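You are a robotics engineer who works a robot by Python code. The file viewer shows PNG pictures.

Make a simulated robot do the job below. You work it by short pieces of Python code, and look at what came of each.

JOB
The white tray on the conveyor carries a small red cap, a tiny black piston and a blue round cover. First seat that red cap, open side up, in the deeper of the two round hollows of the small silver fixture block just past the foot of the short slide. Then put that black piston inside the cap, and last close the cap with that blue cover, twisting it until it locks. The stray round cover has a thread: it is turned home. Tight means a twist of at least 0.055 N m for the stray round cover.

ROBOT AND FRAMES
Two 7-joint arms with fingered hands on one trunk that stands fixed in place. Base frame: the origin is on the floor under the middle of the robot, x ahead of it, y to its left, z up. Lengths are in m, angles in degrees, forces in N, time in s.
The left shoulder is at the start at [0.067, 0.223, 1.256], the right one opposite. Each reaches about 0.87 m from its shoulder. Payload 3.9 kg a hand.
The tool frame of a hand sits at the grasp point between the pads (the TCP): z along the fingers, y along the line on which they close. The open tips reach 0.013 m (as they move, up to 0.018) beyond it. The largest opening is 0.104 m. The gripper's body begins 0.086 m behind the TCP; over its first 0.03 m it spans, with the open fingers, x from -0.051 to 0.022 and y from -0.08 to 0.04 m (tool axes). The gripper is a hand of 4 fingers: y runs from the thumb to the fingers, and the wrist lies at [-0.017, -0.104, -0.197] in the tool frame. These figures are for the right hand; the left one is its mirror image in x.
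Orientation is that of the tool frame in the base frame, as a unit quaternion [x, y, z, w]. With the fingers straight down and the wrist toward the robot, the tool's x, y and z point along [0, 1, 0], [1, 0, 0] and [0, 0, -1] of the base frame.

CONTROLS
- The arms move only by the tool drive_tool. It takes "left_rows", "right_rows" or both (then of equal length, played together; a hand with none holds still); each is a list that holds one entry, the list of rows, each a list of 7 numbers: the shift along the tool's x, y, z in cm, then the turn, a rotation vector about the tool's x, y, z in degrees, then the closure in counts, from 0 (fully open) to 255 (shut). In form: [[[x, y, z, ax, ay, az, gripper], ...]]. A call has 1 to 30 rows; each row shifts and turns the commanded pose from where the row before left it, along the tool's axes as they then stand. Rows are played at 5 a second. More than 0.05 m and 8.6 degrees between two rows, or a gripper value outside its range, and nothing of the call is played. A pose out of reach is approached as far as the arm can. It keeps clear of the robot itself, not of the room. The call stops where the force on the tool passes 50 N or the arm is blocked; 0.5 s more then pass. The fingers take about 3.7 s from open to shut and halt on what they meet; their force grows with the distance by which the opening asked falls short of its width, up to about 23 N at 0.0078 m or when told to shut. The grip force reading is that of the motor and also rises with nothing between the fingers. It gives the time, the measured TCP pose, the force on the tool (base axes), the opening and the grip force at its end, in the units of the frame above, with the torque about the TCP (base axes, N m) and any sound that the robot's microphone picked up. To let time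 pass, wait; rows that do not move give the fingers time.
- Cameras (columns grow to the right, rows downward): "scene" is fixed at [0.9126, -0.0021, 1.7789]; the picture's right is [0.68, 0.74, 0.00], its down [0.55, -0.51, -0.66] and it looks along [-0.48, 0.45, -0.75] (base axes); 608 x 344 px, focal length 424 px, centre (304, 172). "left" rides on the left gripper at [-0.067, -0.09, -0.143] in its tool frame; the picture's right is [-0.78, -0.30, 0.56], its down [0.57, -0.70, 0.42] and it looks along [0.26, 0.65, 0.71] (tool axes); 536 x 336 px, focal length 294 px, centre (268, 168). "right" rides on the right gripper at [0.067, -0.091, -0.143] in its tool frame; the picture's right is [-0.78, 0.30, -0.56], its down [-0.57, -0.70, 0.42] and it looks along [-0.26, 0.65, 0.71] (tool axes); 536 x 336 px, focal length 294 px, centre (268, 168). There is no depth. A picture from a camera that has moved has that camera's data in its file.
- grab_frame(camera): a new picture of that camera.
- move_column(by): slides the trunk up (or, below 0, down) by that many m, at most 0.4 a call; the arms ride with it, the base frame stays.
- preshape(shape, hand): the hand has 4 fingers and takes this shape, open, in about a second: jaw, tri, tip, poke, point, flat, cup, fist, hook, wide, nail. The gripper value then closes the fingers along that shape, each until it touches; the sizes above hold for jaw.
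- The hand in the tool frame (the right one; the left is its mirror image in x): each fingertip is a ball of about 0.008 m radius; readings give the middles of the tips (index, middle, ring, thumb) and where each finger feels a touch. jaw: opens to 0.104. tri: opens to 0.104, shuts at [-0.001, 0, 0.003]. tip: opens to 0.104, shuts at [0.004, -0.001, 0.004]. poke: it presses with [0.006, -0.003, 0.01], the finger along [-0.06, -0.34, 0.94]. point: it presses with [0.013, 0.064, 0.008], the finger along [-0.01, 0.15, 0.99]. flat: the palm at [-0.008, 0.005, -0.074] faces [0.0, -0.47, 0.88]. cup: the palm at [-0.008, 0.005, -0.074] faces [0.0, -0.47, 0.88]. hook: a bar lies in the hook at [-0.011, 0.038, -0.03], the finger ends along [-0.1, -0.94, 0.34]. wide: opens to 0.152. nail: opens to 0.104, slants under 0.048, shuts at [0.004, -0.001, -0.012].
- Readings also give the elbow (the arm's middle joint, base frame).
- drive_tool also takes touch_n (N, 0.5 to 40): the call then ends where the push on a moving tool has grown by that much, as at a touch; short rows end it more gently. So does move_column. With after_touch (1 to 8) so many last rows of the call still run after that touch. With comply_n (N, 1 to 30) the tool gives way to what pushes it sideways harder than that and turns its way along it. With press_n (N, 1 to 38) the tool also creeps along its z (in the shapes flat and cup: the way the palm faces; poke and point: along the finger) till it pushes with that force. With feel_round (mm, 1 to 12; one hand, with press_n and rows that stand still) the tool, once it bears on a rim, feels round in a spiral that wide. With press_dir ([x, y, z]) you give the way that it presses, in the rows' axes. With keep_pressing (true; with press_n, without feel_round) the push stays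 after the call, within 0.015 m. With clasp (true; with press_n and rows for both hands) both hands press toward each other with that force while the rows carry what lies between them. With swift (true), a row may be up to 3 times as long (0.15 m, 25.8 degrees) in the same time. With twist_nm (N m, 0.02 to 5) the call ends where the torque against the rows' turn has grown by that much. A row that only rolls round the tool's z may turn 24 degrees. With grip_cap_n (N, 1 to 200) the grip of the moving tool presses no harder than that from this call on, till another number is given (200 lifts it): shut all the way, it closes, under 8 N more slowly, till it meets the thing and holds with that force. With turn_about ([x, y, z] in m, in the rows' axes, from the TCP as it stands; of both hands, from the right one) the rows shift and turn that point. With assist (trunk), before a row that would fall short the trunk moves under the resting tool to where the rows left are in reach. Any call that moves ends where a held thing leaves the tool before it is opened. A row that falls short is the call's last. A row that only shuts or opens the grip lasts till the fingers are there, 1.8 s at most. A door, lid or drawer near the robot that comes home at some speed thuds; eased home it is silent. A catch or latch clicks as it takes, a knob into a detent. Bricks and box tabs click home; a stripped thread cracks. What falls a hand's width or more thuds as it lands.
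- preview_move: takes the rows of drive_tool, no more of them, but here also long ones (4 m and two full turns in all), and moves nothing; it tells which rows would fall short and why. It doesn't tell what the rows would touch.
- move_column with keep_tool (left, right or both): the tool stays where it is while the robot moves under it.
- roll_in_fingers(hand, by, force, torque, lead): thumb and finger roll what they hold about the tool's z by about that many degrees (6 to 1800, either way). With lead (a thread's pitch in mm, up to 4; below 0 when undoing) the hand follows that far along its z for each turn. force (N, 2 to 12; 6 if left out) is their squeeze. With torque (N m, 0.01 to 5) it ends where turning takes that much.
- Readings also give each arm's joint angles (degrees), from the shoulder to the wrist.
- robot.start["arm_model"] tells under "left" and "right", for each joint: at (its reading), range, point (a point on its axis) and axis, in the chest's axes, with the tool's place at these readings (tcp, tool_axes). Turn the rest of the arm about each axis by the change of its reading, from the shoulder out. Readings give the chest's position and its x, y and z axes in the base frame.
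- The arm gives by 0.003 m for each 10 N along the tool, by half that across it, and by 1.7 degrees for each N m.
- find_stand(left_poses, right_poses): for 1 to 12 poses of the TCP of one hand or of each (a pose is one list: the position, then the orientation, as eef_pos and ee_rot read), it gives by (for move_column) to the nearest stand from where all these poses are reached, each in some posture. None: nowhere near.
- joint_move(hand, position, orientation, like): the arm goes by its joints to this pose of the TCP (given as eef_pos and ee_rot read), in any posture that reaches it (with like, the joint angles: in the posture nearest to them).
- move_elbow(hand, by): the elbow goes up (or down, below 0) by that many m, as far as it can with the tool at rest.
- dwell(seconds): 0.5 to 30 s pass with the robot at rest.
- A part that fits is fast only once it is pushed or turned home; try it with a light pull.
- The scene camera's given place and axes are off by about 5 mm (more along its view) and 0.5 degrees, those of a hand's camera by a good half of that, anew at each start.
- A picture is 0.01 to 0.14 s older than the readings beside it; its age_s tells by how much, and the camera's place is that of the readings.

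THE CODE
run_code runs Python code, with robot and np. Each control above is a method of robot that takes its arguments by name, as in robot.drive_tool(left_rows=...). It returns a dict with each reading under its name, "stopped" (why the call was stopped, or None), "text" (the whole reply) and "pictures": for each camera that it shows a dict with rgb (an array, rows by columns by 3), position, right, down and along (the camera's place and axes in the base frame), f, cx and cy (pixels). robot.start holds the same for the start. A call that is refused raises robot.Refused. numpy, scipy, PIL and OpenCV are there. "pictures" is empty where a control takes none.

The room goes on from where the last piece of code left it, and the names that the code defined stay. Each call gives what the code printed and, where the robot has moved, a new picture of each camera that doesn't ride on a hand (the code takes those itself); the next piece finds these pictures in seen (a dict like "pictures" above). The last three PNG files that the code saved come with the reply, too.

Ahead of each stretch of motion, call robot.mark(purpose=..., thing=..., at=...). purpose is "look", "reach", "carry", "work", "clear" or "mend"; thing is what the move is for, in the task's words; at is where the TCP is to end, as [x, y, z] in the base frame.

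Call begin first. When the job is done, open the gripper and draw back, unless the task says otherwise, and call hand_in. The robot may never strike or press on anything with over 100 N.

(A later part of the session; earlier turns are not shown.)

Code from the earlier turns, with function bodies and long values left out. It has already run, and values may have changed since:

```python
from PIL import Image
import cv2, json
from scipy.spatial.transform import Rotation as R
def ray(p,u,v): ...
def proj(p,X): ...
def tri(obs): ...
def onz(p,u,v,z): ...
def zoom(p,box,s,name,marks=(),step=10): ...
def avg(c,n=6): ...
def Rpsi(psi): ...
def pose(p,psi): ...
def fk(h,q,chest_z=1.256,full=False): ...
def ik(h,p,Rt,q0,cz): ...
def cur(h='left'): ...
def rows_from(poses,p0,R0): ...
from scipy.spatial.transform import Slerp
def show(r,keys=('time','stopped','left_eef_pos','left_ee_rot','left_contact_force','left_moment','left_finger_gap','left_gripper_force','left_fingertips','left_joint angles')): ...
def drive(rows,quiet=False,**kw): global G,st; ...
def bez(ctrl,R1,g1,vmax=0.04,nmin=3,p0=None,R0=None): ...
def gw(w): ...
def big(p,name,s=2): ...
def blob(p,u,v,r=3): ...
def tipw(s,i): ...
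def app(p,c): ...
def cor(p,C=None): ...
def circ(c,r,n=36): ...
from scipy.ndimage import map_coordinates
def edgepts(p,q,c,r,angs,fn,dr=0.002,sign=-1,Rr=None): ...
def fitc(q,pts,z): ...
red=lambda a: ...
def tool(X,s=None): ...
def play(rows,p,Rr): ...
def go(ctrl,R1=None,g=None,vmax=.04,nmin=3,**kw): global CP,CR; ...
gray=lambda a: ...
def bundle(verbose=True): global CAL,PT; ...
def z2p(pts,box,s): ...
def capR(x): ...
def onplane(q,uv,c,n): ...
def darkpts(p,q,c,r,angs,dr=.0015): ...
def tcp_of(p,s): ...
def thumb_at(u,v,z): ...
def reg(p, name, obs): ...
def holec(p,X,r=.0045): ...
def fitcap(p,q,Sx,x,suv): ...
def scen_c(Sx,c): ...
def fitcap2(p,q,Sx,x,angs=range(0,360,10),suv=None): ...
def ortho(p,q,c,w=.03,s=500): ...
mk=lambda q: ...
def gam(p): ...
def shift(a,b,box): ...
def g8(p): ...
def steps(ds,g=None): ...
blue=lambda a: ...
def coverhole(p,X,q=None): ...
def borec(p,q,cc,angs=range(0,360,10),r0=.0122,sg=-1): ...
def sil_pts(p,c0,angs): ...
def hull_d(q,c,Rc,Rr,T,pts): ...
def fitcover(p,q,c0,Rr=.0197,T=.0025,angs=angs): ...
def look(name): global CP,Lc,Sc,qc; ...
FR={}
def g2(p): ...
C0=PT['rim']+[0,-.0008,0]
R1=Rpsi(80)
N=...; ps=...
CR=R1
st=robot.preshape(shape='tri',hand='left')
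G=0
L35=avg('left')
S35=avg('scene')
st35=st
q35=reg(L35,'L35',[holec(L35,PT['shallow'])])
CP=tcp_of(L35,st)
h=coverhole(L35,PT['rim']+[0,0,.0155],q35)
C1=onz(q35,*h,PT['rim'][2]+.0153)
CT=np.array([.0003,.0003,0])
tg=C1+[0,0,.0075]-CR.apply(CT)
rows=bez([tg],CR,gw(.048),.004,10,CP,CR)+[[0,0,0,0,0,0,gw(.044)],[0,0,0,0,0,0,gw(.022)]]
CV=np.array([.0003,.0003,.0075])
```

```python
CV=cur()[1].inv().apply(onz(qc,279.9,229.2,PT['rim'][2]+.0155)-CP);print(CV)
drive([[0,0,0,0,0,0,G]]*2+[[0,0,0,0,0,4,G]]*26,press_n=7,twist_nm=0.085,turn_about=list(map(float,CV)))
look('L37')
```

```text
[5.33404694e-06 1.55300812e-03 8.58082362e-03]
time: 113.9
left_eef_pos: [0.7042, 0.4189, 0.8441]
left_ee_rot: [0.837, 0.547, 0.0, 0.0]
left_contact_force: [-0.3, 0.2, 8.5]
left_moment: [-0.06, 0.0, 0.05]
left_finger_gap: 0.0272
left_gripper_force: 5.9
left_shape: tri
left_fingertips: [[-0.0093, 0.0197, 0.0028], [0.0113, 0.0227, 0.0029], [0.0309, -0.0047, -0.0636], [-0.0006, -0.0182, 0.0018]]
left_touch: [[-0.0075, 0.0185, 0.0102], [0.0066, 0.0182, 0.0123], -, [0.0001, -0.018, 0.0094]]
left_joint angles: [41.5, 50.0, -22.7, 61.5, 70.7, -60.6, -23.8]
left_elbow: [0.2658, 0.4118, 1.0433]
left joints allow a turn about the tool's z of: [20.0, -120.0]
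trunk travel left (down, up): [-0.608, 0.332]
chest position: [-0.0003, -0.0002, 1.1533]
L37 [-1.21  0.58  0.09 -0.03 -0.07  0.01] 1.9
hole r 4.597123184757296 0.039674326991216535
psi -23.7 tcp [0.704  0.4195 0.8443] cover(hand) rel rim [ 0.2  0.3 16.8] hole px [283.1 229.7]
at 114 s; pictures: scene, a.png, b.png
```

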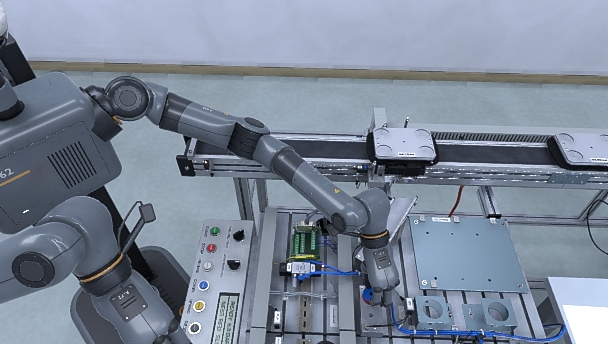

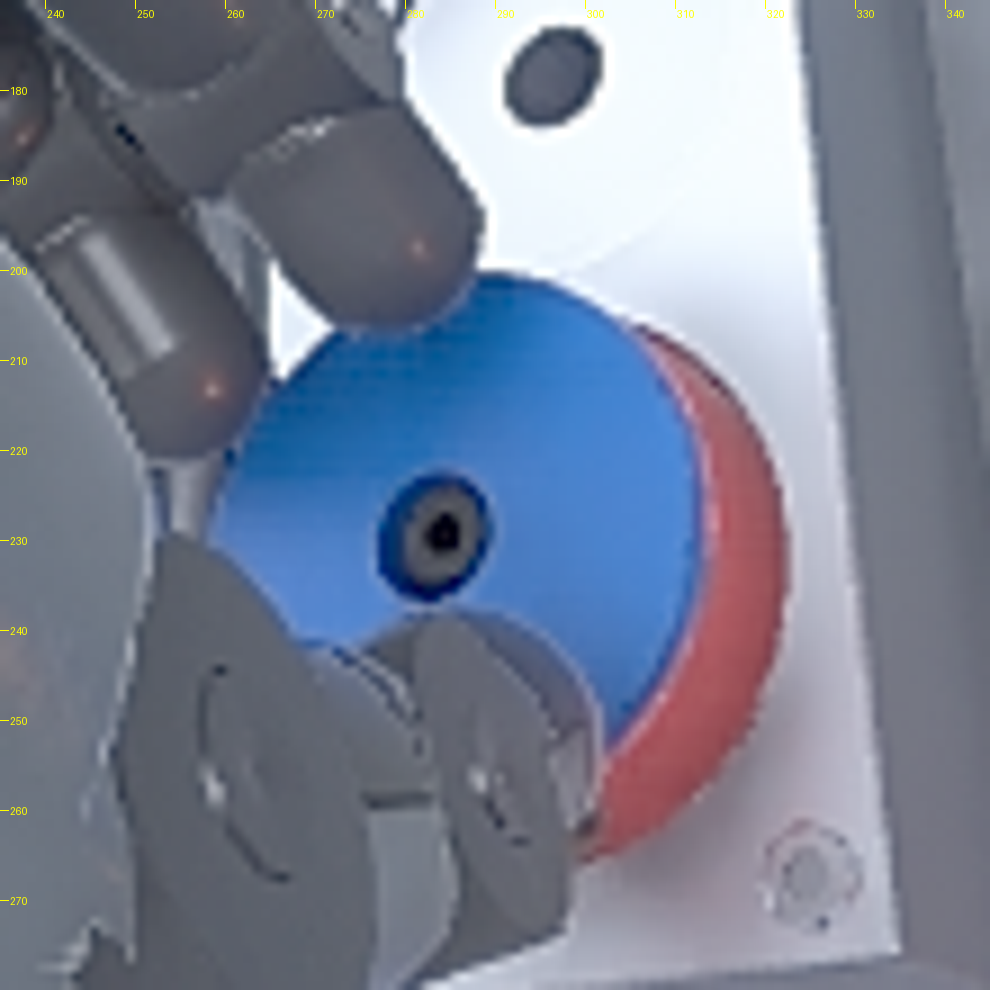

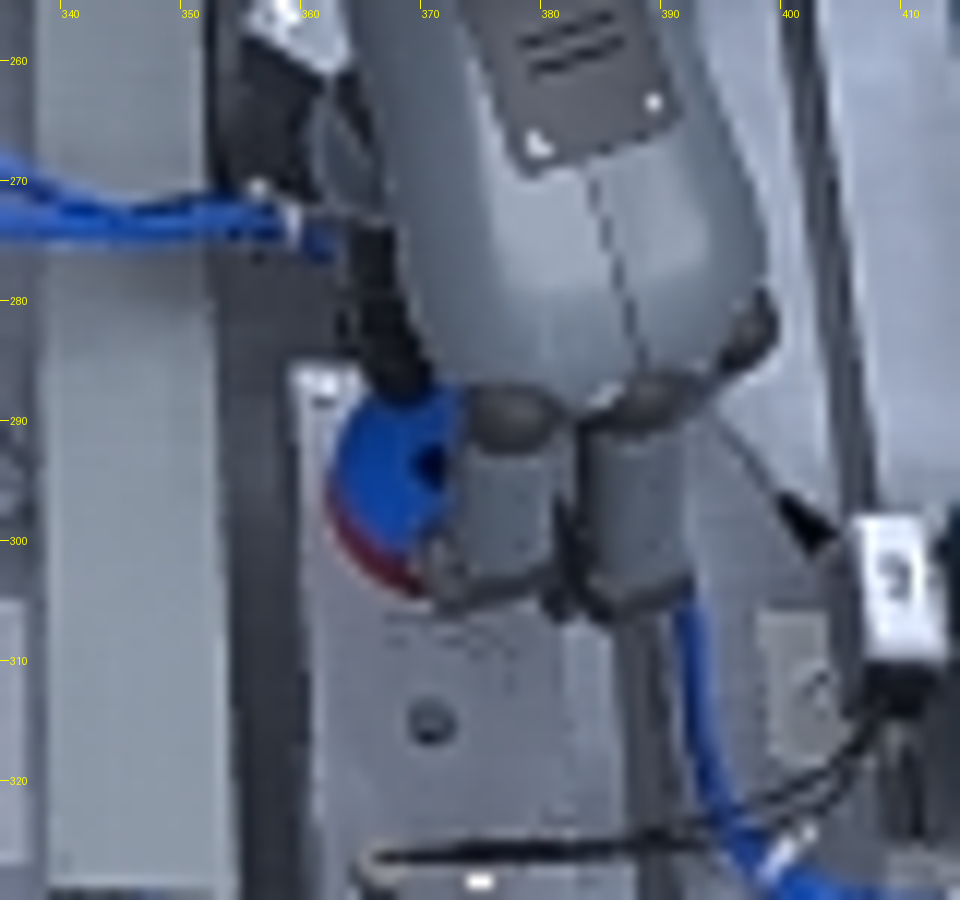

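```python
r=robot.grab_frame(camera='left');print(r.keys(),r['text'])
r=robot.preview_move(left_rows=[[[0,0,0,0,0,0,G]]]);print(r.keys())
def prof(p,q,h,zc):
    # radial colour profile toward the camera, in mm on the plane of the cover top
    c=onz(q,*h,zc);d=q['position']-c;a0=np.arctan2(d[1],d[0]);rr=np.arange(.016,.034,.0001);o=[]
    for a in a0+np.radians(np.arange(-15,16,2)):
        uv=proj(q,c+rr[:,None]*[np.cos(a),np.sin(a),0])
        o.append([map_coordinates(p['rgb'][...,k].astype(float),[uv[:,1]-.5,uv[:,0]-.5],order=3) for k in range(3)])
    return rr*1000,np.mean(o,0),(np.hypot(*d[:2])-.02)/d[2]
ims=[]
for k in ('L33','L34','L36','L37'):
    p=FR[k][0];qq=cor(p);h=coverhole(p,PT['rim']+[0,0,.0155],qq)
    rr,o,tn=prof(p,qq,h,PT['rim'][2]+.0155)
    i=np.argmax(o[0]>o[2]);j=len(rr)-np.argmax((o[0]-o[1])[::-1]>25)
    print(k,'blue->red',rr[i].round(2),'red end',rr[min(j,len(rr)-1)].round(2),'tan',round(tn,3))
    ims.append(np.repeat(np.repeat(o.T[None],60,0),6,1))
Image.fromarray(np.clip(np.vstack(ims)*1.5,0,255).astype(np.uint8)).save('a.png')
```

```text
dict_keys(['stopped', 'text', 'taken', 'pictures']) taken
dict_keys(['stopped', 'text', 'every row is in reach', 'left fingertips at the last pose, as now bent (base frame)', 'pictures'])
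hole r 4.639369214373078 0.05313362132703636
L33 blue->red 21.6 red end 29.9 tan 0.628
hole r 4.6702774107650145 0.04055018876020133
L34 blue->red 21.7 red end 29.5 tan 0.641
hole r 4.643607238503927 0.04636730002136957
L36 blue->red 21.6 red end 29.9 tan 0.597
hole r 4.632277963882556 0.05202573477661376
L37 blue->red 21.6 red end 28.1 tan 0.589
at 114 s; pictures: scene, a.png
```

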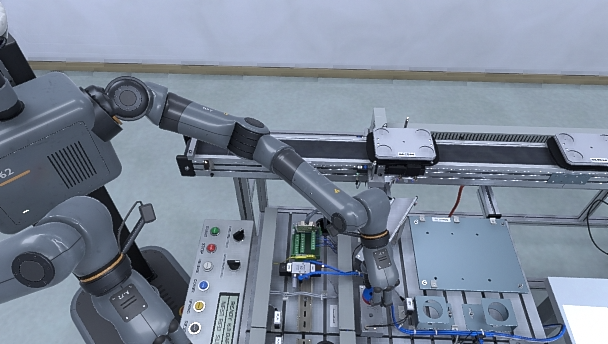

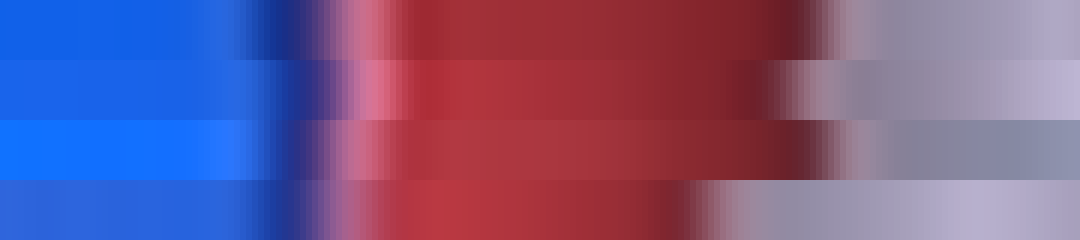

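```python
FR['L35']=(L35,S35,st35)
def ecc(k,zc=.0153,pr=True):
    p=FR[k][0];qq=cor(p);cc=PT['rim']+[0,0,zc]
    for it in range(4):
        e=edgepts(p,qq,cc,.0046,range(0,360,8),blue,.003 if it==0 else .001,1);cc,rr,er=fitc(qq,e,cc[2])
    c2=cc.copy();g=lambda a:a[...,0]
    for it in range(4):
        e=edgepts(p,qq,c2,.0016,range(0,360,10),g,.0011,1);c2,r2,er2=fitc(qq,e,cc[2])
    d=(c2-cc)*1000;v=qq['position']-cc
    if pr: print(k,'cover',((cc-PT['rim'])*1000).round(2),'ecc',d[:2].round(2),'ang',np.degrees(np.arctan2(d[1],d[0])).round(),round(r2,2),round(er2,2),'cam az',np.degrees(np.arctan2(v[1],v[0])).round())
    im=ortho(g8(p),qq,cc,.007,280);return im
Image.fromarray(np.hstack([ecc(k) for k in ('L33','L34','L35','L36','L37')])).save('a.png')
```

```text
L33 cover [ 0.52  0.29 15.3 ] ecc [-0.22 -0.88] ang -104.0 1.45 0.08 cam az -161.0
L34 cover [-0.07 -0.02 15.3 ] ecc [-0.03 -0.73] ang -92.0 1.5 0.08 cam az -179.0
L35 cover [-0.32  0.31 15.3 ] ecc [ 0.45 -0.91] ang -64.0 1.44 0.05 cam az -63.0
L36 cover [-0.33  1.08 15.3 ] ecc [ 0.41 -1.  ] ang -68.0 1.41 0.04 cam az -63.0
L37 cover [-0.9  -0.51 15.3 ] ecc [-0.56 -0.56] ang -135.0 1.46 0.08 cam az -168.0
at 114 s; pictures: a.png
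```

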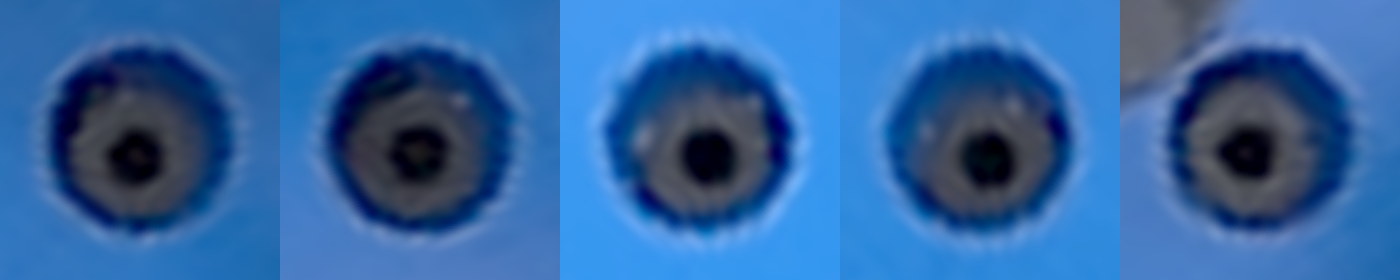

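```python
CR=Rpsi(-24);C1=PT['rim']+[-.0007,-.0003,.0153];CV=np.array([.0004,0,.0115])
R1=Rpsi(66);tg=C1+[0,0,.002]-R1.apply(CV)
robot.mark(purpose='work',thing='blue round cover',at=list(map(float,tg-[0,0,.002])))
ps=[(CP+[0,0,.005],CR,G)];N=17
for i in range(1,N+1):
    t=i/N;e=3*t*t-2*t**3;p=ps[0][0]+(tg-ps[0][0])*e+[0,0,.004*np.sin(np.pi*t)+.002*e]
    ps.append((p,Rpsi(-24+90*e),G+(gw(.017)-G)*e))
drive(rows_from(ps,CP,CR),quiet=True);CR=R1
print(st['stopped'],st['left_fingertips'],st.get('left_touch'),st['left_contact_force'])
look('L38');e1=ecc('L38')
Image.fromarray(e1).save('c.png')
```

```text
None [[-0.0079, 0.017, 0.0037], [0.011, 0.0161, 0.0027], [0.0299, -0.0075, -0.0545], [0.0008, -0.0165, 0.0032]] [None, None, None, [-0.0025, -0.0213, 0.0128]] [-0.6, 0.5, 4.1]
L38 [-0.2   0.    0.06  0.   -0.01  0.  ] 0.0
hole r 3.8347457271389134 0.4594098799977526
psi 66.5 tcp [0.7035 0.42   0.8464] cover(hand) rel rim [-2.1  1.5 15.9] hole px [287.2 233. ]
L38 cover [-0.82 -1.72 15.3 ] ecc [-0.46 -0.78] ang -121.0 1.47 0.06 cam az -77.0
at 118 s; pictures: scene, a.png, b.png, c.png
```

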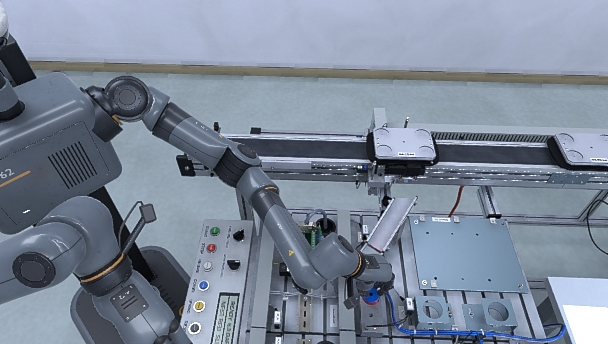

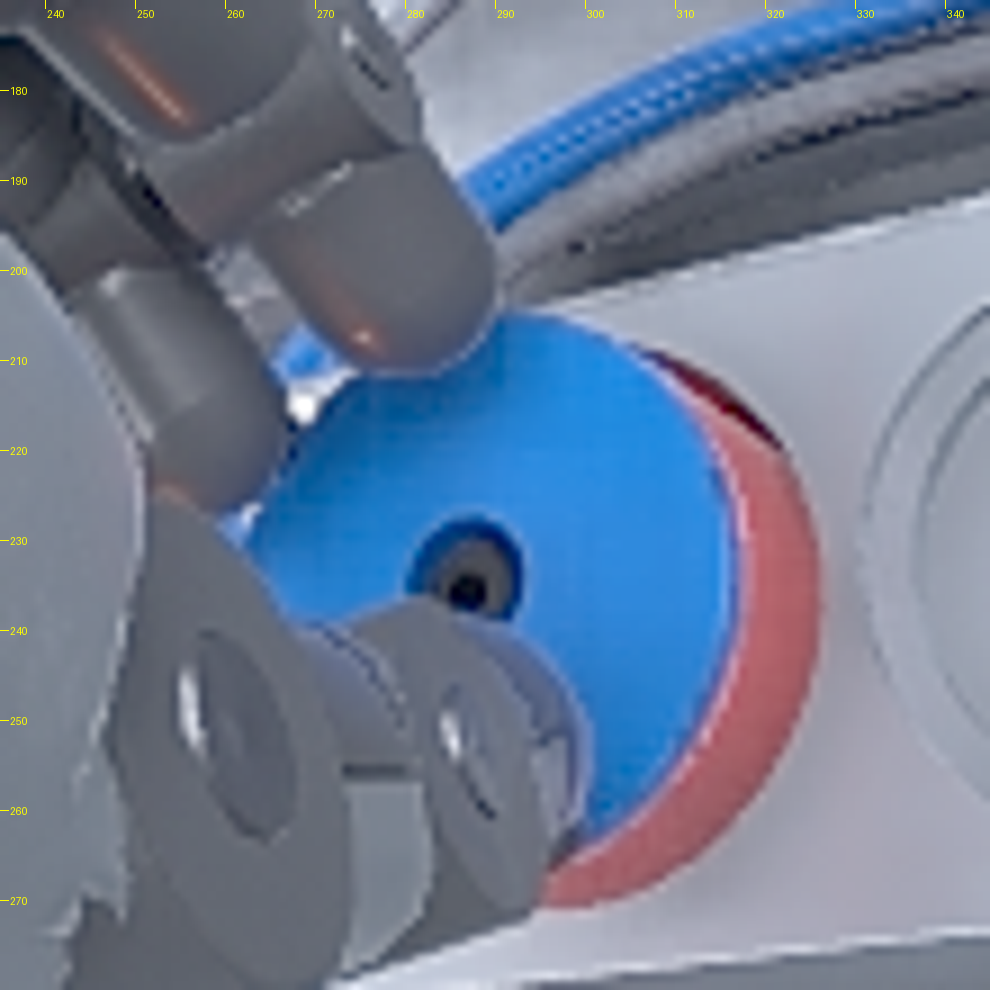

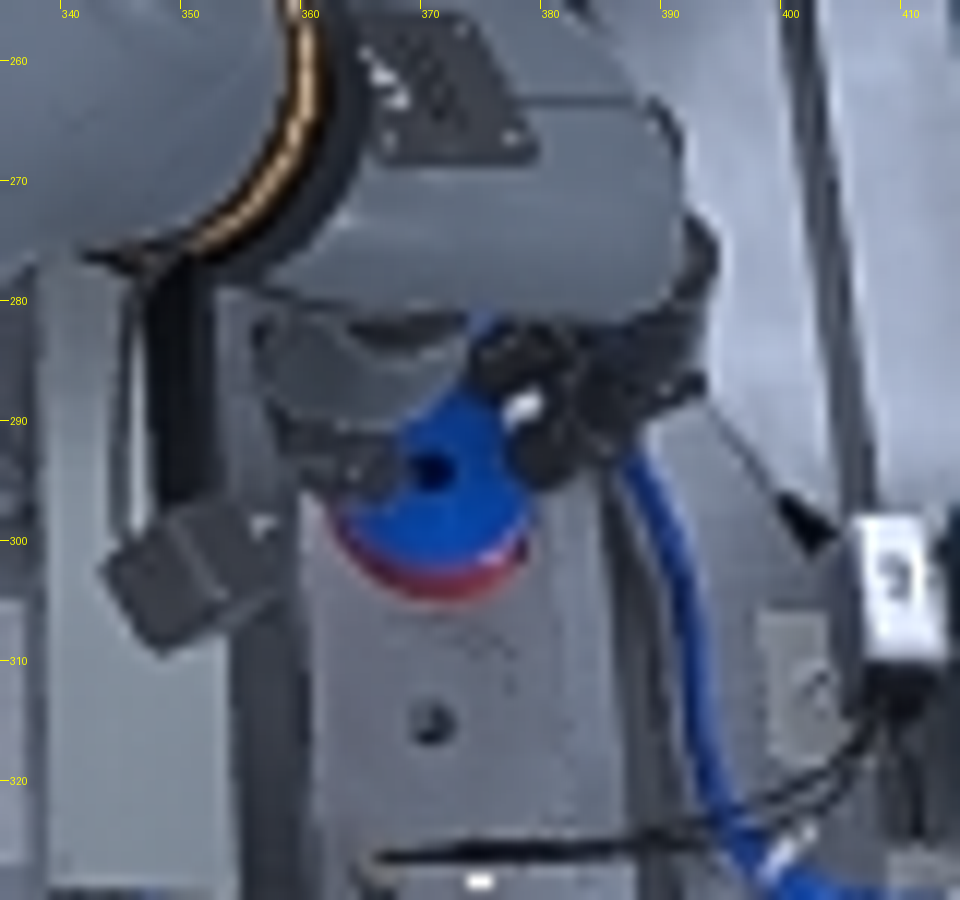

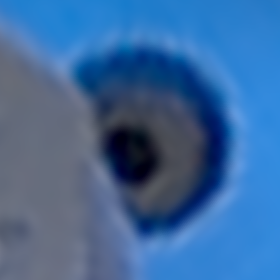

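```python
drive([[0,0,-.15,0,0,0,G],[-.22,-.2,-.03,0,0,0,gw(.0202)],[0,0,.2,0,0,0,gw(.0202)]],quiet=True)
print(st['left_fingertips'],st.get('left_touch'),st['left_contact_force'],st['left_moment'])
drive([[0,0,0,0,0,0,G]]*4+[[0,0,0,0,0,3.5,G]]*25,press_n=15,twist_nm=0.085,turn_about=list(map(float,CV)))
look('L39');Image.fromarray(ecc('L39',.0146)).save('c.png')
```

```text
[[-0.0082, 0.0182, 0.0045], [0.011, 0.0171, 0.004], [0.0299, -0.0075, -0.0545], [0.0001, -0.019, 0.0028]] [None, [0.011, 0.0156, 0.0122], None, None] [-0.6, 0.1, 2.8] [0.08, -0.05, 0.0]
time: 123.0
left_eef_pos: [0.7083, 0.4178, 0.8453]
left_ee_rot: [0.455, 0.891, 0.008, 0.001]
left_contact_force: [-0.1, 0.7, 3.0]
left_moment: [-0.02, 0.06, -0.01]
left_finger_gap: 0.0209
left_gripper_force: 0.1
left_shape: tri
left_fingertips: [[-0.0082, 0.0182, 0.0045], [0.0108, 0.0271, 0.0075], [0.0299, -0.0075, -0.0545], [0.0001, -0.019, 0.0028]]
left_touch: [[-0.0075, 0.0154, 0.0111], -, -, [-0.0004, -0.0198, 0.0112]]
left_joint angles: [37.1, 43.2, -26.5, 72.1, 21.9, -71.2, 56.3]
left_elbow: [0.2662, 0.3878, 1.0053]
left joints allow a turn about the tool's z of: [80.0, -60.0]
trunk travel left (down, up): [-0.606, 0.334]
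chest position: [0.0004, -0.001, 1.1525]
stopped in row 14 (left hand): the torque grew by the amount asked; the commanded pose is now the measured one
L39 [-1.   -0.5   0.33  0.03 -0.06 -0.  ] 1.3
hole r 4.586355890059244 0.08038873295449145
psi 35.9 tcp [0.708  0.4181 0.8455] cover(hand) rel rim [ 2.7 -0.  15. ] hole px [281.2 235.1]
L39 cover [ 1.12  0.68 14.6 ] ecc [-0.32 -0.36] ang -132.0 1.48 0.08 cam az -107.0
at 123 s; pictures: scene, a.png, b.png, c.png
```

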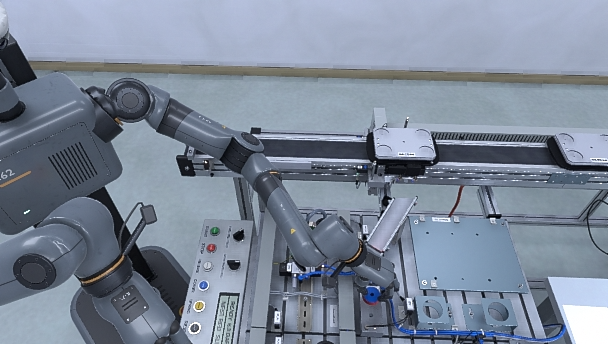

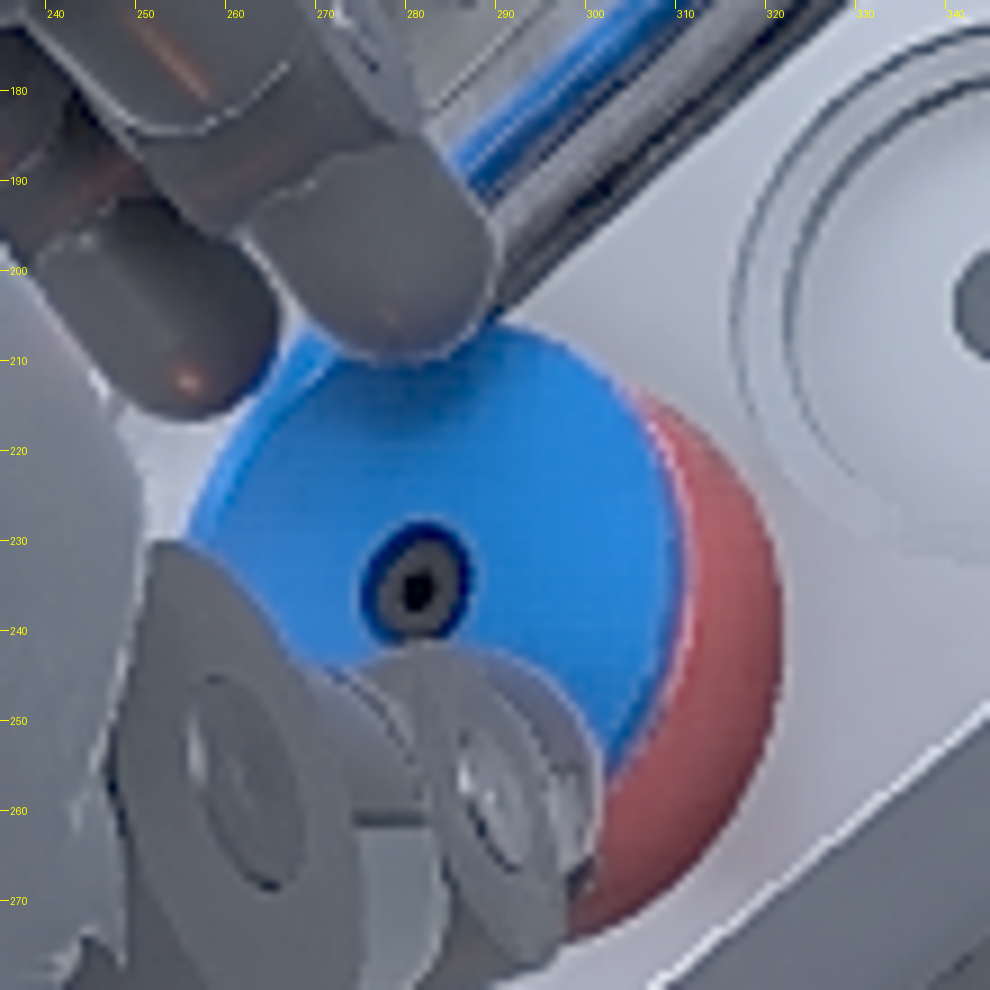

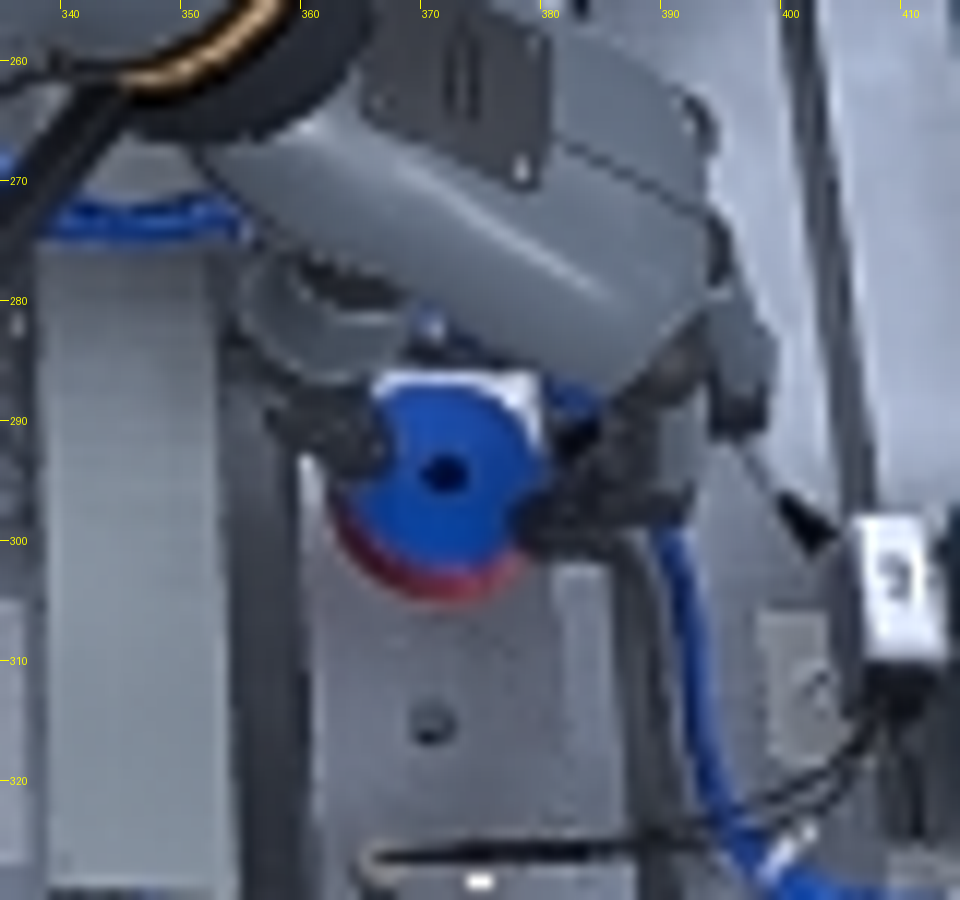

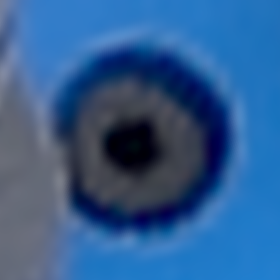

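```python
CR=cur()[1];R1=Rpsi(44);C1=PT['rim']+[.0009,.0005,.0146];CV=np.array([.0003,.0008,.0066])
tg=C1-R1.apply(CV)
robot.mark(purpose='work',thing='blue round cover',at=list(map(float,tg)))
sl=Slerp([0,1],R.concatenate([CR,R1]))
ps=[(CP+[0,0,.003],CR,G),(CP+[0,0,.003],CR,gw(.045)),((CP+tg)/2+[0,0,.003],sl(.5),gw(.045)),(tg+[0,0,.002],sl(.9),gw(.045)),(tg,R1,gw(.045)),(tg,R1,gw(.045)),(tg,R1,gw(.029))]
drive(rows_from(ps,CP,CR),grip_cap_n=9);CR=R1
look('L40');Image.fromarray(ecc('L40',.0146)).save('c.png')
```

```text
time: 126.4
left_eef_pos: [0.7062, 0.4182, 0.8394]
left_ee_rot: [0.39, 0.921, -0.001, 0.002]
left_contact_force: [0.3, -0.6, 1.9]
left_mean force: [-0.01, -0.1, 0.51]
left_moment: [-0.01, 0.02, 0.02]
left_finger_gap: 0.0342
left_gripper_force: 9.4
left_shape: tri
left_fingertips: [[-0.0088, 0.0242, 0.0023], [0.0108, 0.024, 0.0031], [0.0304, -0.007, -0.0599], [0.0001, -0.0244, 0.0018]]
left_touch: [[-0.0064, 0.0186, 0.0044], [0.0082, 0.0192, 0.0047], -, [0.001, -0.019, 0.0049]]
left_joint angles: [38.4, 41.0, -26.7, 69.6, 18.7, -75.2, 63.4]
left_elbow: [0.2711, 0.381, 1.0044]
left joints allow a turn about the tool's z of: [90.0, -50.0]
trunk travel left (down, up): [-0.606, 0.334]
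chest position: [0.0002, -0.0008, 1.1527]
L40 [-0.03  0.11 -0.   -0.01 -0.    0.  ] 0.0
hole r 4.632542738134088 0.051947593606859854
psi 44.1 tcp [0.7054 0.4186 0.8396] cover(hand) rel rim [ 0.6  0.8 14. ] hole px [277.2 228.9]
L40 cover [ 0.62  1.2  14.6 ] ecc [-0.28 -0.25] ang -139.0 1.48 0.06 cam az -100.0
at 126 s; pictures: scene, a.png, b.png, c.png
```

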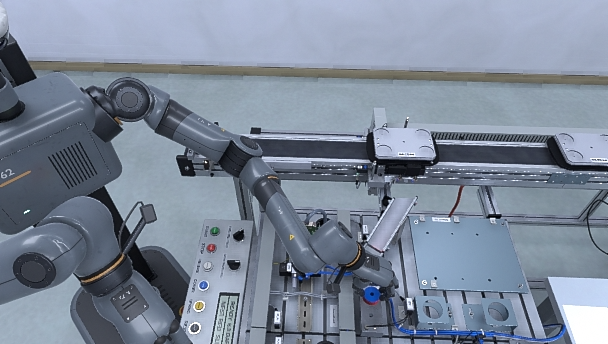

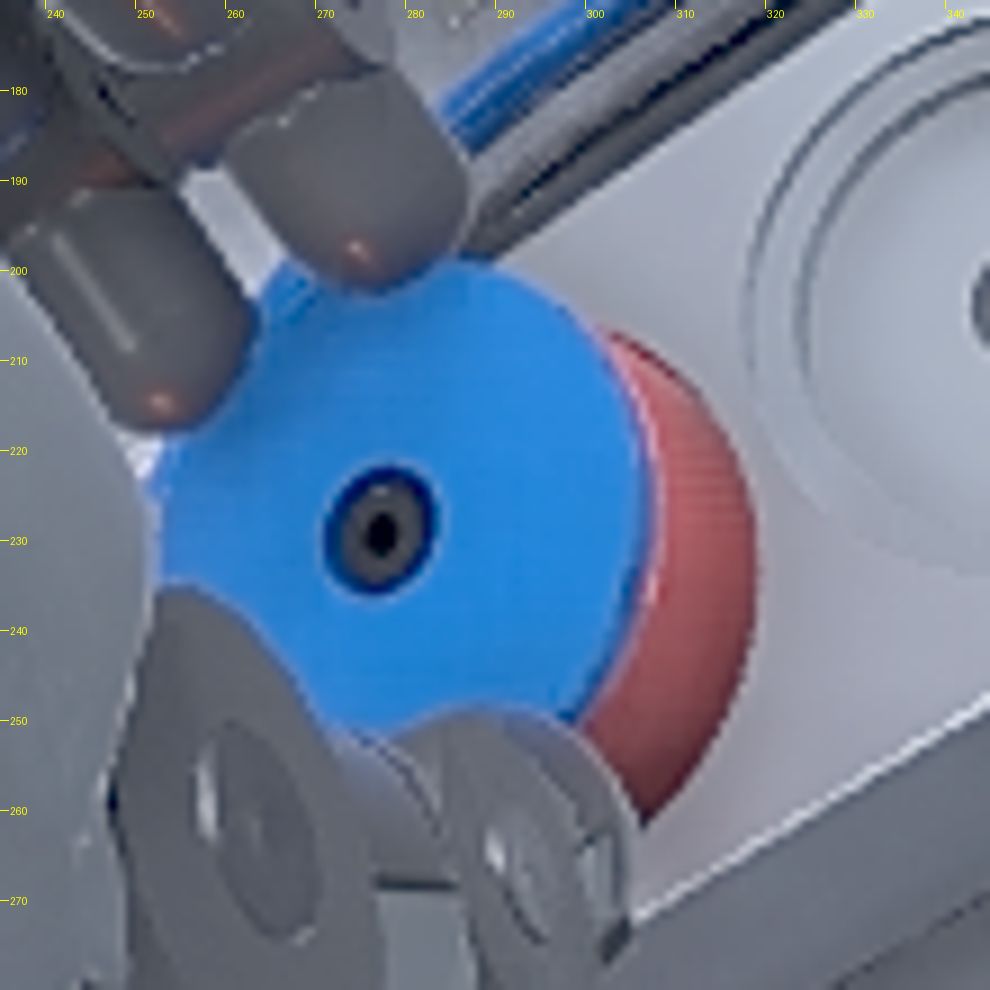

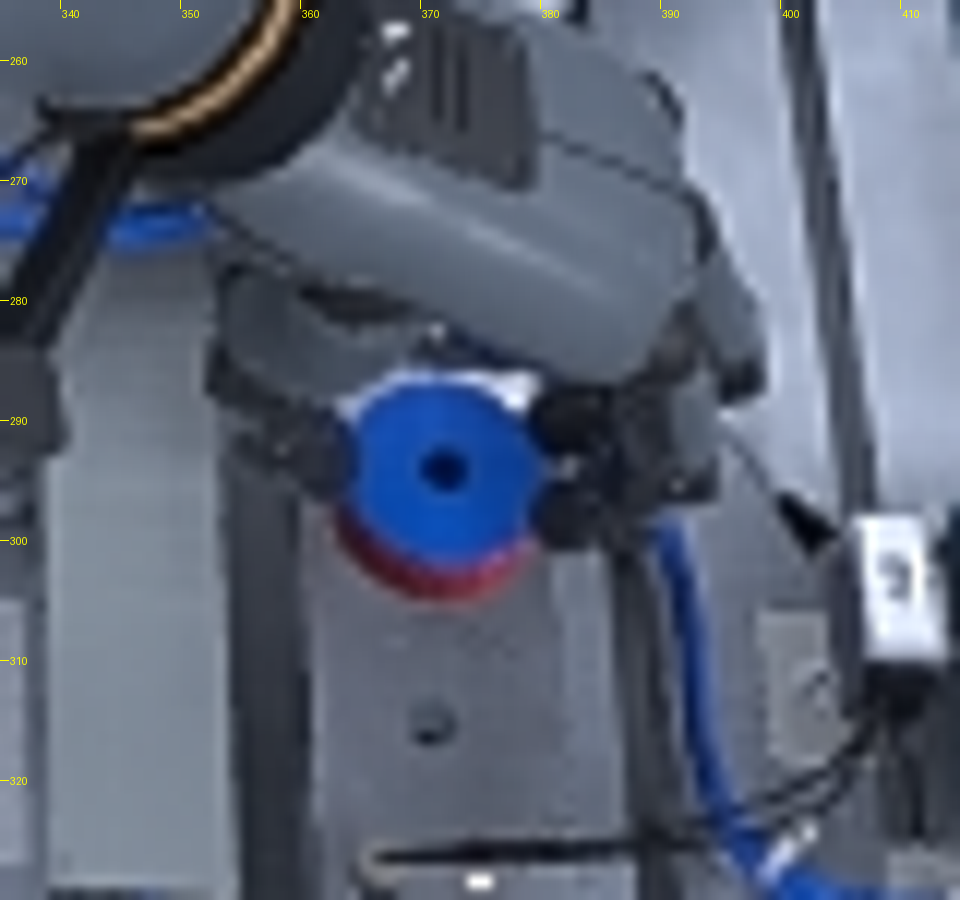

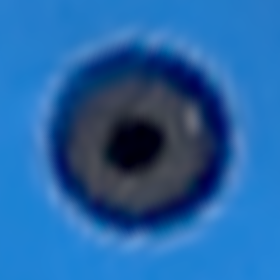

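```python
drive([[0,0,0,0,0,0,gw(.042)],[0,0,-.16,0,0,0,gw(.042)],[0,0,0,0,0,0,gw(.028)]],grip_cap_n=9,quiet=True)
print(st['left_finger_gap'],st['left_fingertips'],st.get('left_touch'),st['left_contact_force'],st['left_moment'])
CV=np.array([.0003,.001,.0066])
drive([[0,0,0,0,0,0,G]]*4+[[0,0,0,0,0,2.5,G]]*26,press_n=12,twist_nm=0.085,turn_about=list(map(float,CV)))
look('L41');Image.fromarray(ecc('L41',.0146)).save('c.png')
```

```text
0.0329 [[-0.0084, 0.0236, 0.0043], [0.0108, 0.024, 0.0031], [0.0304, -0.007, -0.0599], [-0.0002, -0.0243, 0.0035]] [[-0.007, 0.0188, 0.0053], [0.0076, 0.019, 0.0056], None, [0.001, -0.0186, 0.0062]] [0.2, -0.4, 1.9] [-0.02, 0.0, 0.01]
time: 133.5
left_eef_pos: [0.7062, 0.416, 0.8329]
left_ee_rot: [0.614, 0.789, -0.001, 0.001]
left_contact_force: [-0.6, -1.1, 3.9]
left_moment: [-0.06, 0.08, 0.03]
left_finger_gap: 0.0341
left_gripper_force: 9.2
left_shape: tri
left_fingertips: [[-0.0093, 0.0241, 0.0034], [0.0112, 0.0245, 0.004], [0.0299, -0.0047, -0.0638], [0.0014, -0.0252, 0.0033]]
left_touch: [[-0.0072, 0.0197, 0.0032], [0.0087, 0.0191, 0.003], -, [0.0013, -0.0215, 0.0037]]
left_joint angles: [34.6, 46.8, -24.7, 73.0, 36.1, -60.7, 31.9]
left_elbow: [0.2518, 0.4064, 1.0102]
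left joints allow a turn about the tool's z of: [60.0, -80.0]
trunk travel left (down, up): [-0.606, 0.334]
chest position: [-0.0001, -0.001, 1.1525]
stopped in row 17 (left hand): the torque grew by the amount asked; the commanded pose is now the measured one
L41 [ 0.14 -0.1  -0.02  0.01  0.01 -0.  ] 0.0
hole r 5.122424037282639 0.5488509891834981
psi 14.2 tcp [0.7057 0.4174 0.8331] cover(hand) rel rim [ 1.4 -0.7  7.5] hole px [276.  228.1]
L41 cover [ 1.32  0.72 14.6 ] ecc [-0.38 -0.65] ang -120.0 1.49 0.06 cam az -129.0
at 134 s; pictures: scene, a.png, b.png, c.png
```

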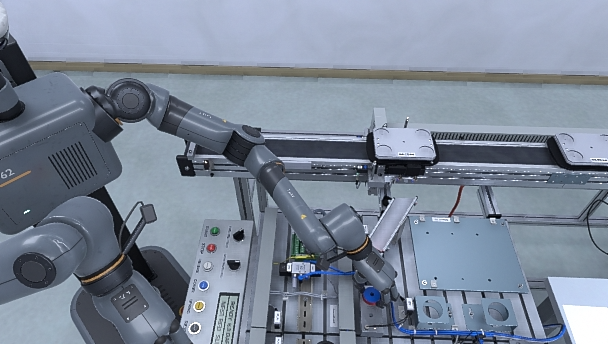

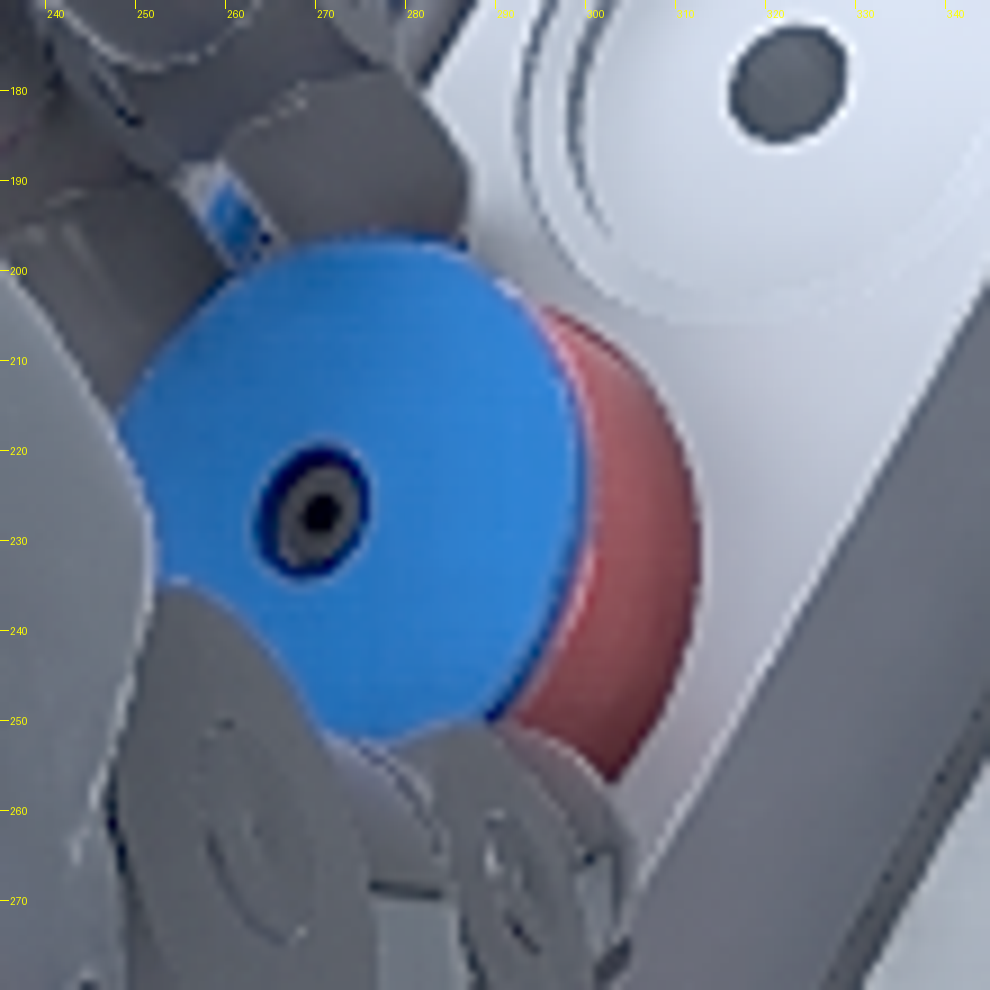

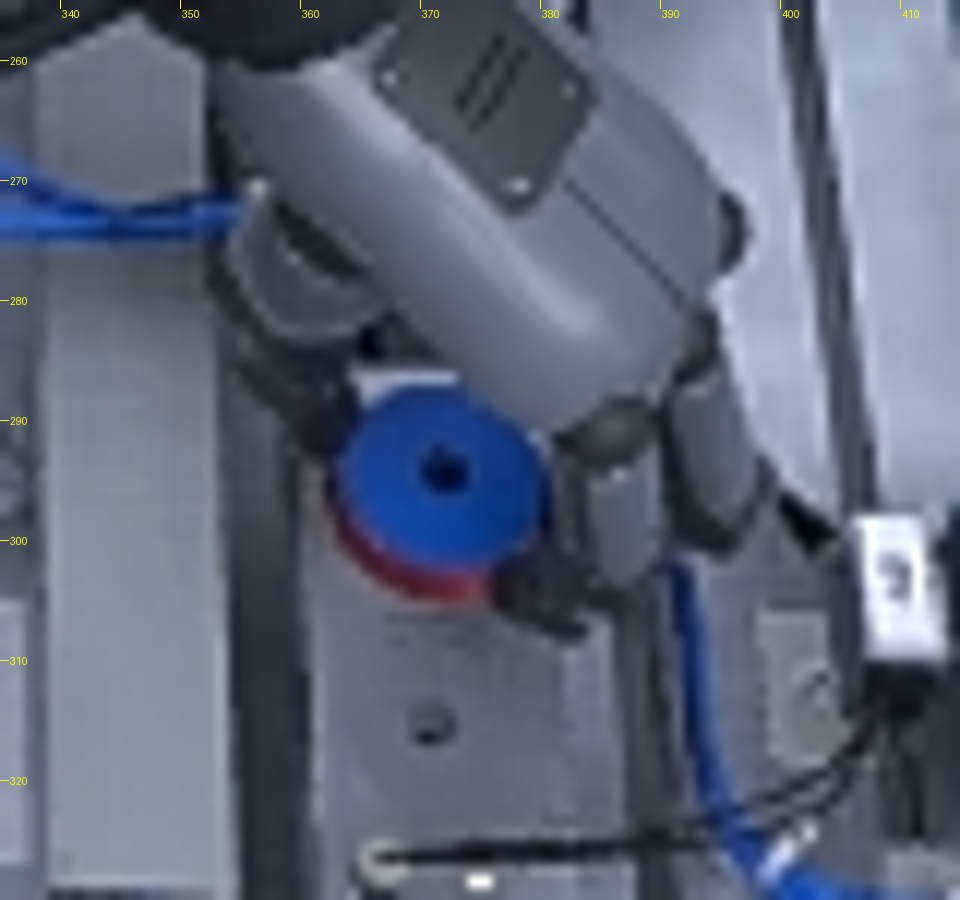

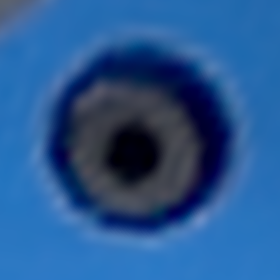

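```python
def ccen(k,zc):
    p=FR[k][0];qq=cor(p);cc=PT['rim']+[0,0,zc]
    for it in range(4):
        e=edgepts(p,qq,cc,.0046,range(0,360,8),blue,.003 if it==0 else .001,1);cc,rr,er=fitc(qq,e,cc[2])
    return p,qq,cc
ims=[];ims2=[]
for k in ('L35','L36','L37','L39','L40','L41'):
    p,qq,cc=ccen(k,.015)
    o=ortho(p,qq,cc,.022,440).astype('f').mean(2)
    hp=cv2.GaussianBlur(o,(0,0),5)-cv2.GaussianBlur(o,(0,0),14)
    ims.append(np.clip(128+hp*70,0,255))
    rr,o,tn=prof(p,qq,proj(qq,cc),cc[2])
    hl=rr[55+np.argmax(o[1][55:75])];print(k,'highlight',hl.round(2),'tan',round(tn,3),'gap-ish',round((hl-19.7)/tn,2))
    ims2.append(np.repeat(np.repeat(o.T[None],50,0),6,1))
Image.fromarray(np.vstack([np.hstack(ims[:3]),np.hstack(ims[3:])]).astype(np.uint8)).save('a.png')
Image.fromarray(np.clip(np.vstack(ims2)*1.5,0,255).astype(np.uint8)).save('b.png')
```

```text
L35 highlight 21.7 tan 0.556 gap-ish 3.59
L36 highlight 21.9 tan 0.598 gap-ish 3.68
L37 highlight 21.8 tan 0.59 gap-ish 3.56
L39 highlight 21.9 tan 0.607 gap-ish 3.62
L40 highlight 21.7 tan 0.609 gap-ish 3.29
L41 highlight 21.9 tan 0.643 gap-ish 3.42
at 134 s; pictures: a.png, b.png
```

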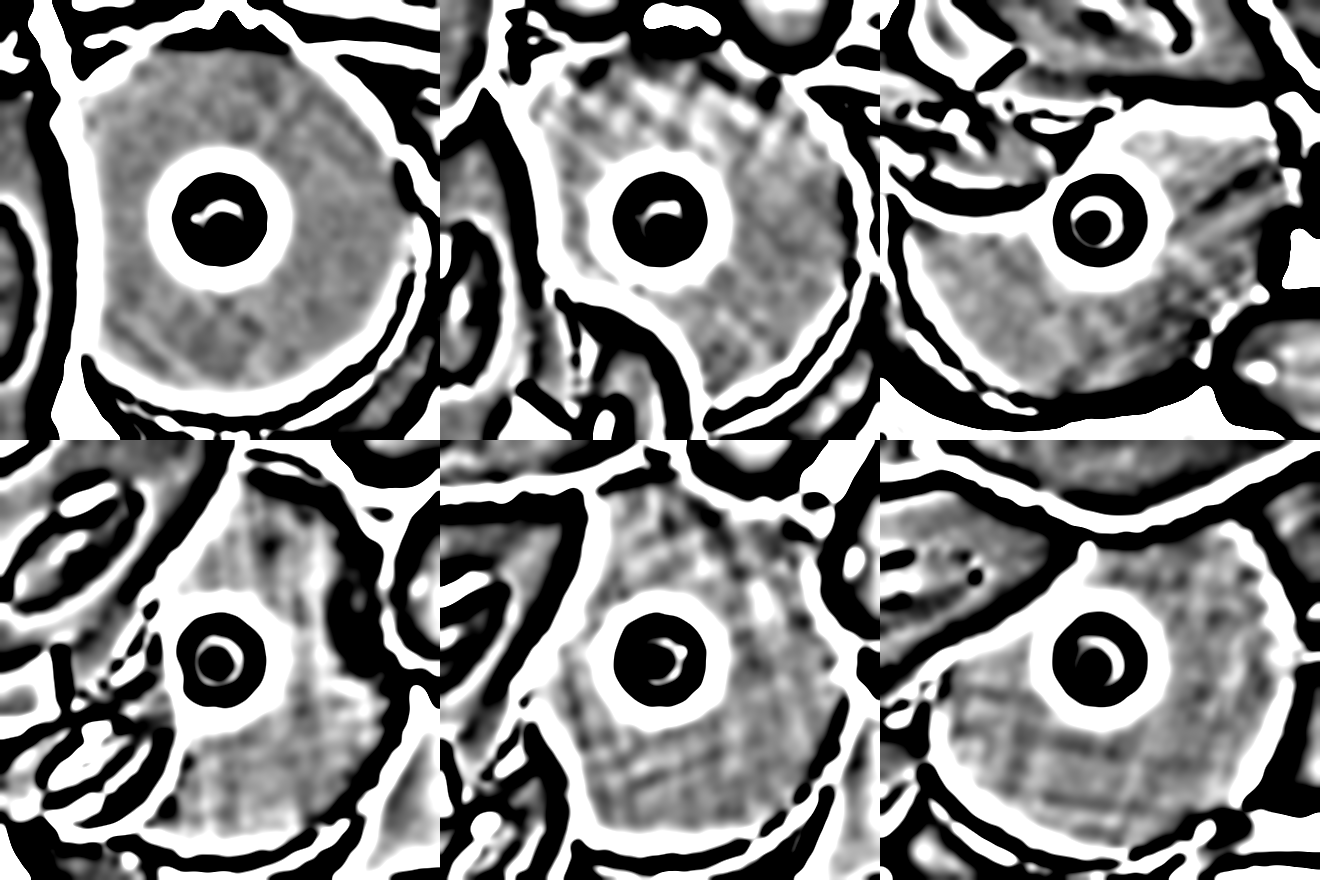

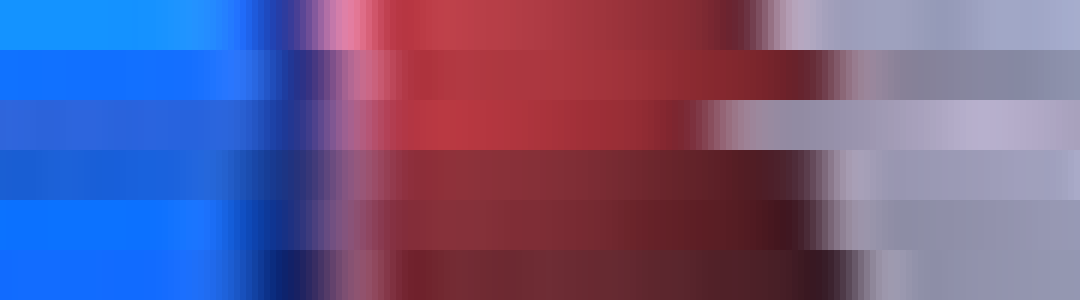

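```python
CR=cur()[1];R1=Rpsi(68);C1=PT['rim']+[.001,.0005,.0154]
tg=C1+[0,0,.0165]-R1.apply([.0004,.002,0])
robot.mark(purpose='work',thing='blue round cover',at=list(map(float,tg-[0,0,.005])))
p0=CP+[0,0,.0012];ps=[(p0,CR,G),(p0,CR,gw(.045))];N=11;sl=Slerp([0,1],R.concatenate([CR,R1]))
for i in range(1,N+1):
    t=i/N;e=3*t*t-2*t**3;tz=min(1,t*2);ez=3*tz*tz-2*tz**3
    ps.append((p0+(tg-p0)*[e,e,ez],sl(min(1,e)),gw(.045-.02*max(0,(t-.55)/.45))))
drive(rows_from(ps,CP,CR));CR=R1
CV=np.array([.0004,.002,.0165]);look('L42');Image.fromarray(ecc('L42',.0153)).save('c.png')
print(CR.inv().apply(ccen('L42',.0153)[2]-CP))
```

```text
time: 137.4
left_eef_pos: [0.7076, 0.4171, 0.849]
left_ee_rot: [0.192, 0.981, 0.001, 0.0]
left_contact_force: [0.1, 0.9, 1.2]
left_moment: [0.0, -0.04, -0.01]
left_finger_gap: 0.0308
left_gripper_force: 5.0
left_shape: tri
left_fingertips: [[-0.009, 0.0204, 0.0023], [0.0103, 0.0217, 0.0027], [0.0301, -0.007, -0.0551], [0.0001, -0.0221, 0.0026]]
left_joint angles: [45.9, 33.9, -26.8, 58.4, 10.6, -87.5, 81.9]
left_elbow: [0.3058, 0.3391, 1.0136]
left joints allow a turn about the tool's z of: [110.0, -30.0]
trunk travel left (down, up): [-0.606, 0.334]
chest position: [0.0004, -0.0006, 1.1527]
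L42 [-0.05  0.3  -0.06 -0.02 -0.    0.01] 0.1
hole r 4.70892983468221 0.05119587399246672
psi 67.9 tcp [0.7067 0.4181 0.8486] cover(hand) rel rim [ 1.9  1.6 13.1] hole px [283.5 233. ]
L42 cover [ 0.87  0.28 15.3 ] ecc [-0.26 -0.64] ang -112.0 1.4 0.06 cam az -75.0
[0.00082782 0.00047398 0.01432259]
at 138 s; pictures: scene, a.png, b.png, c.png
```

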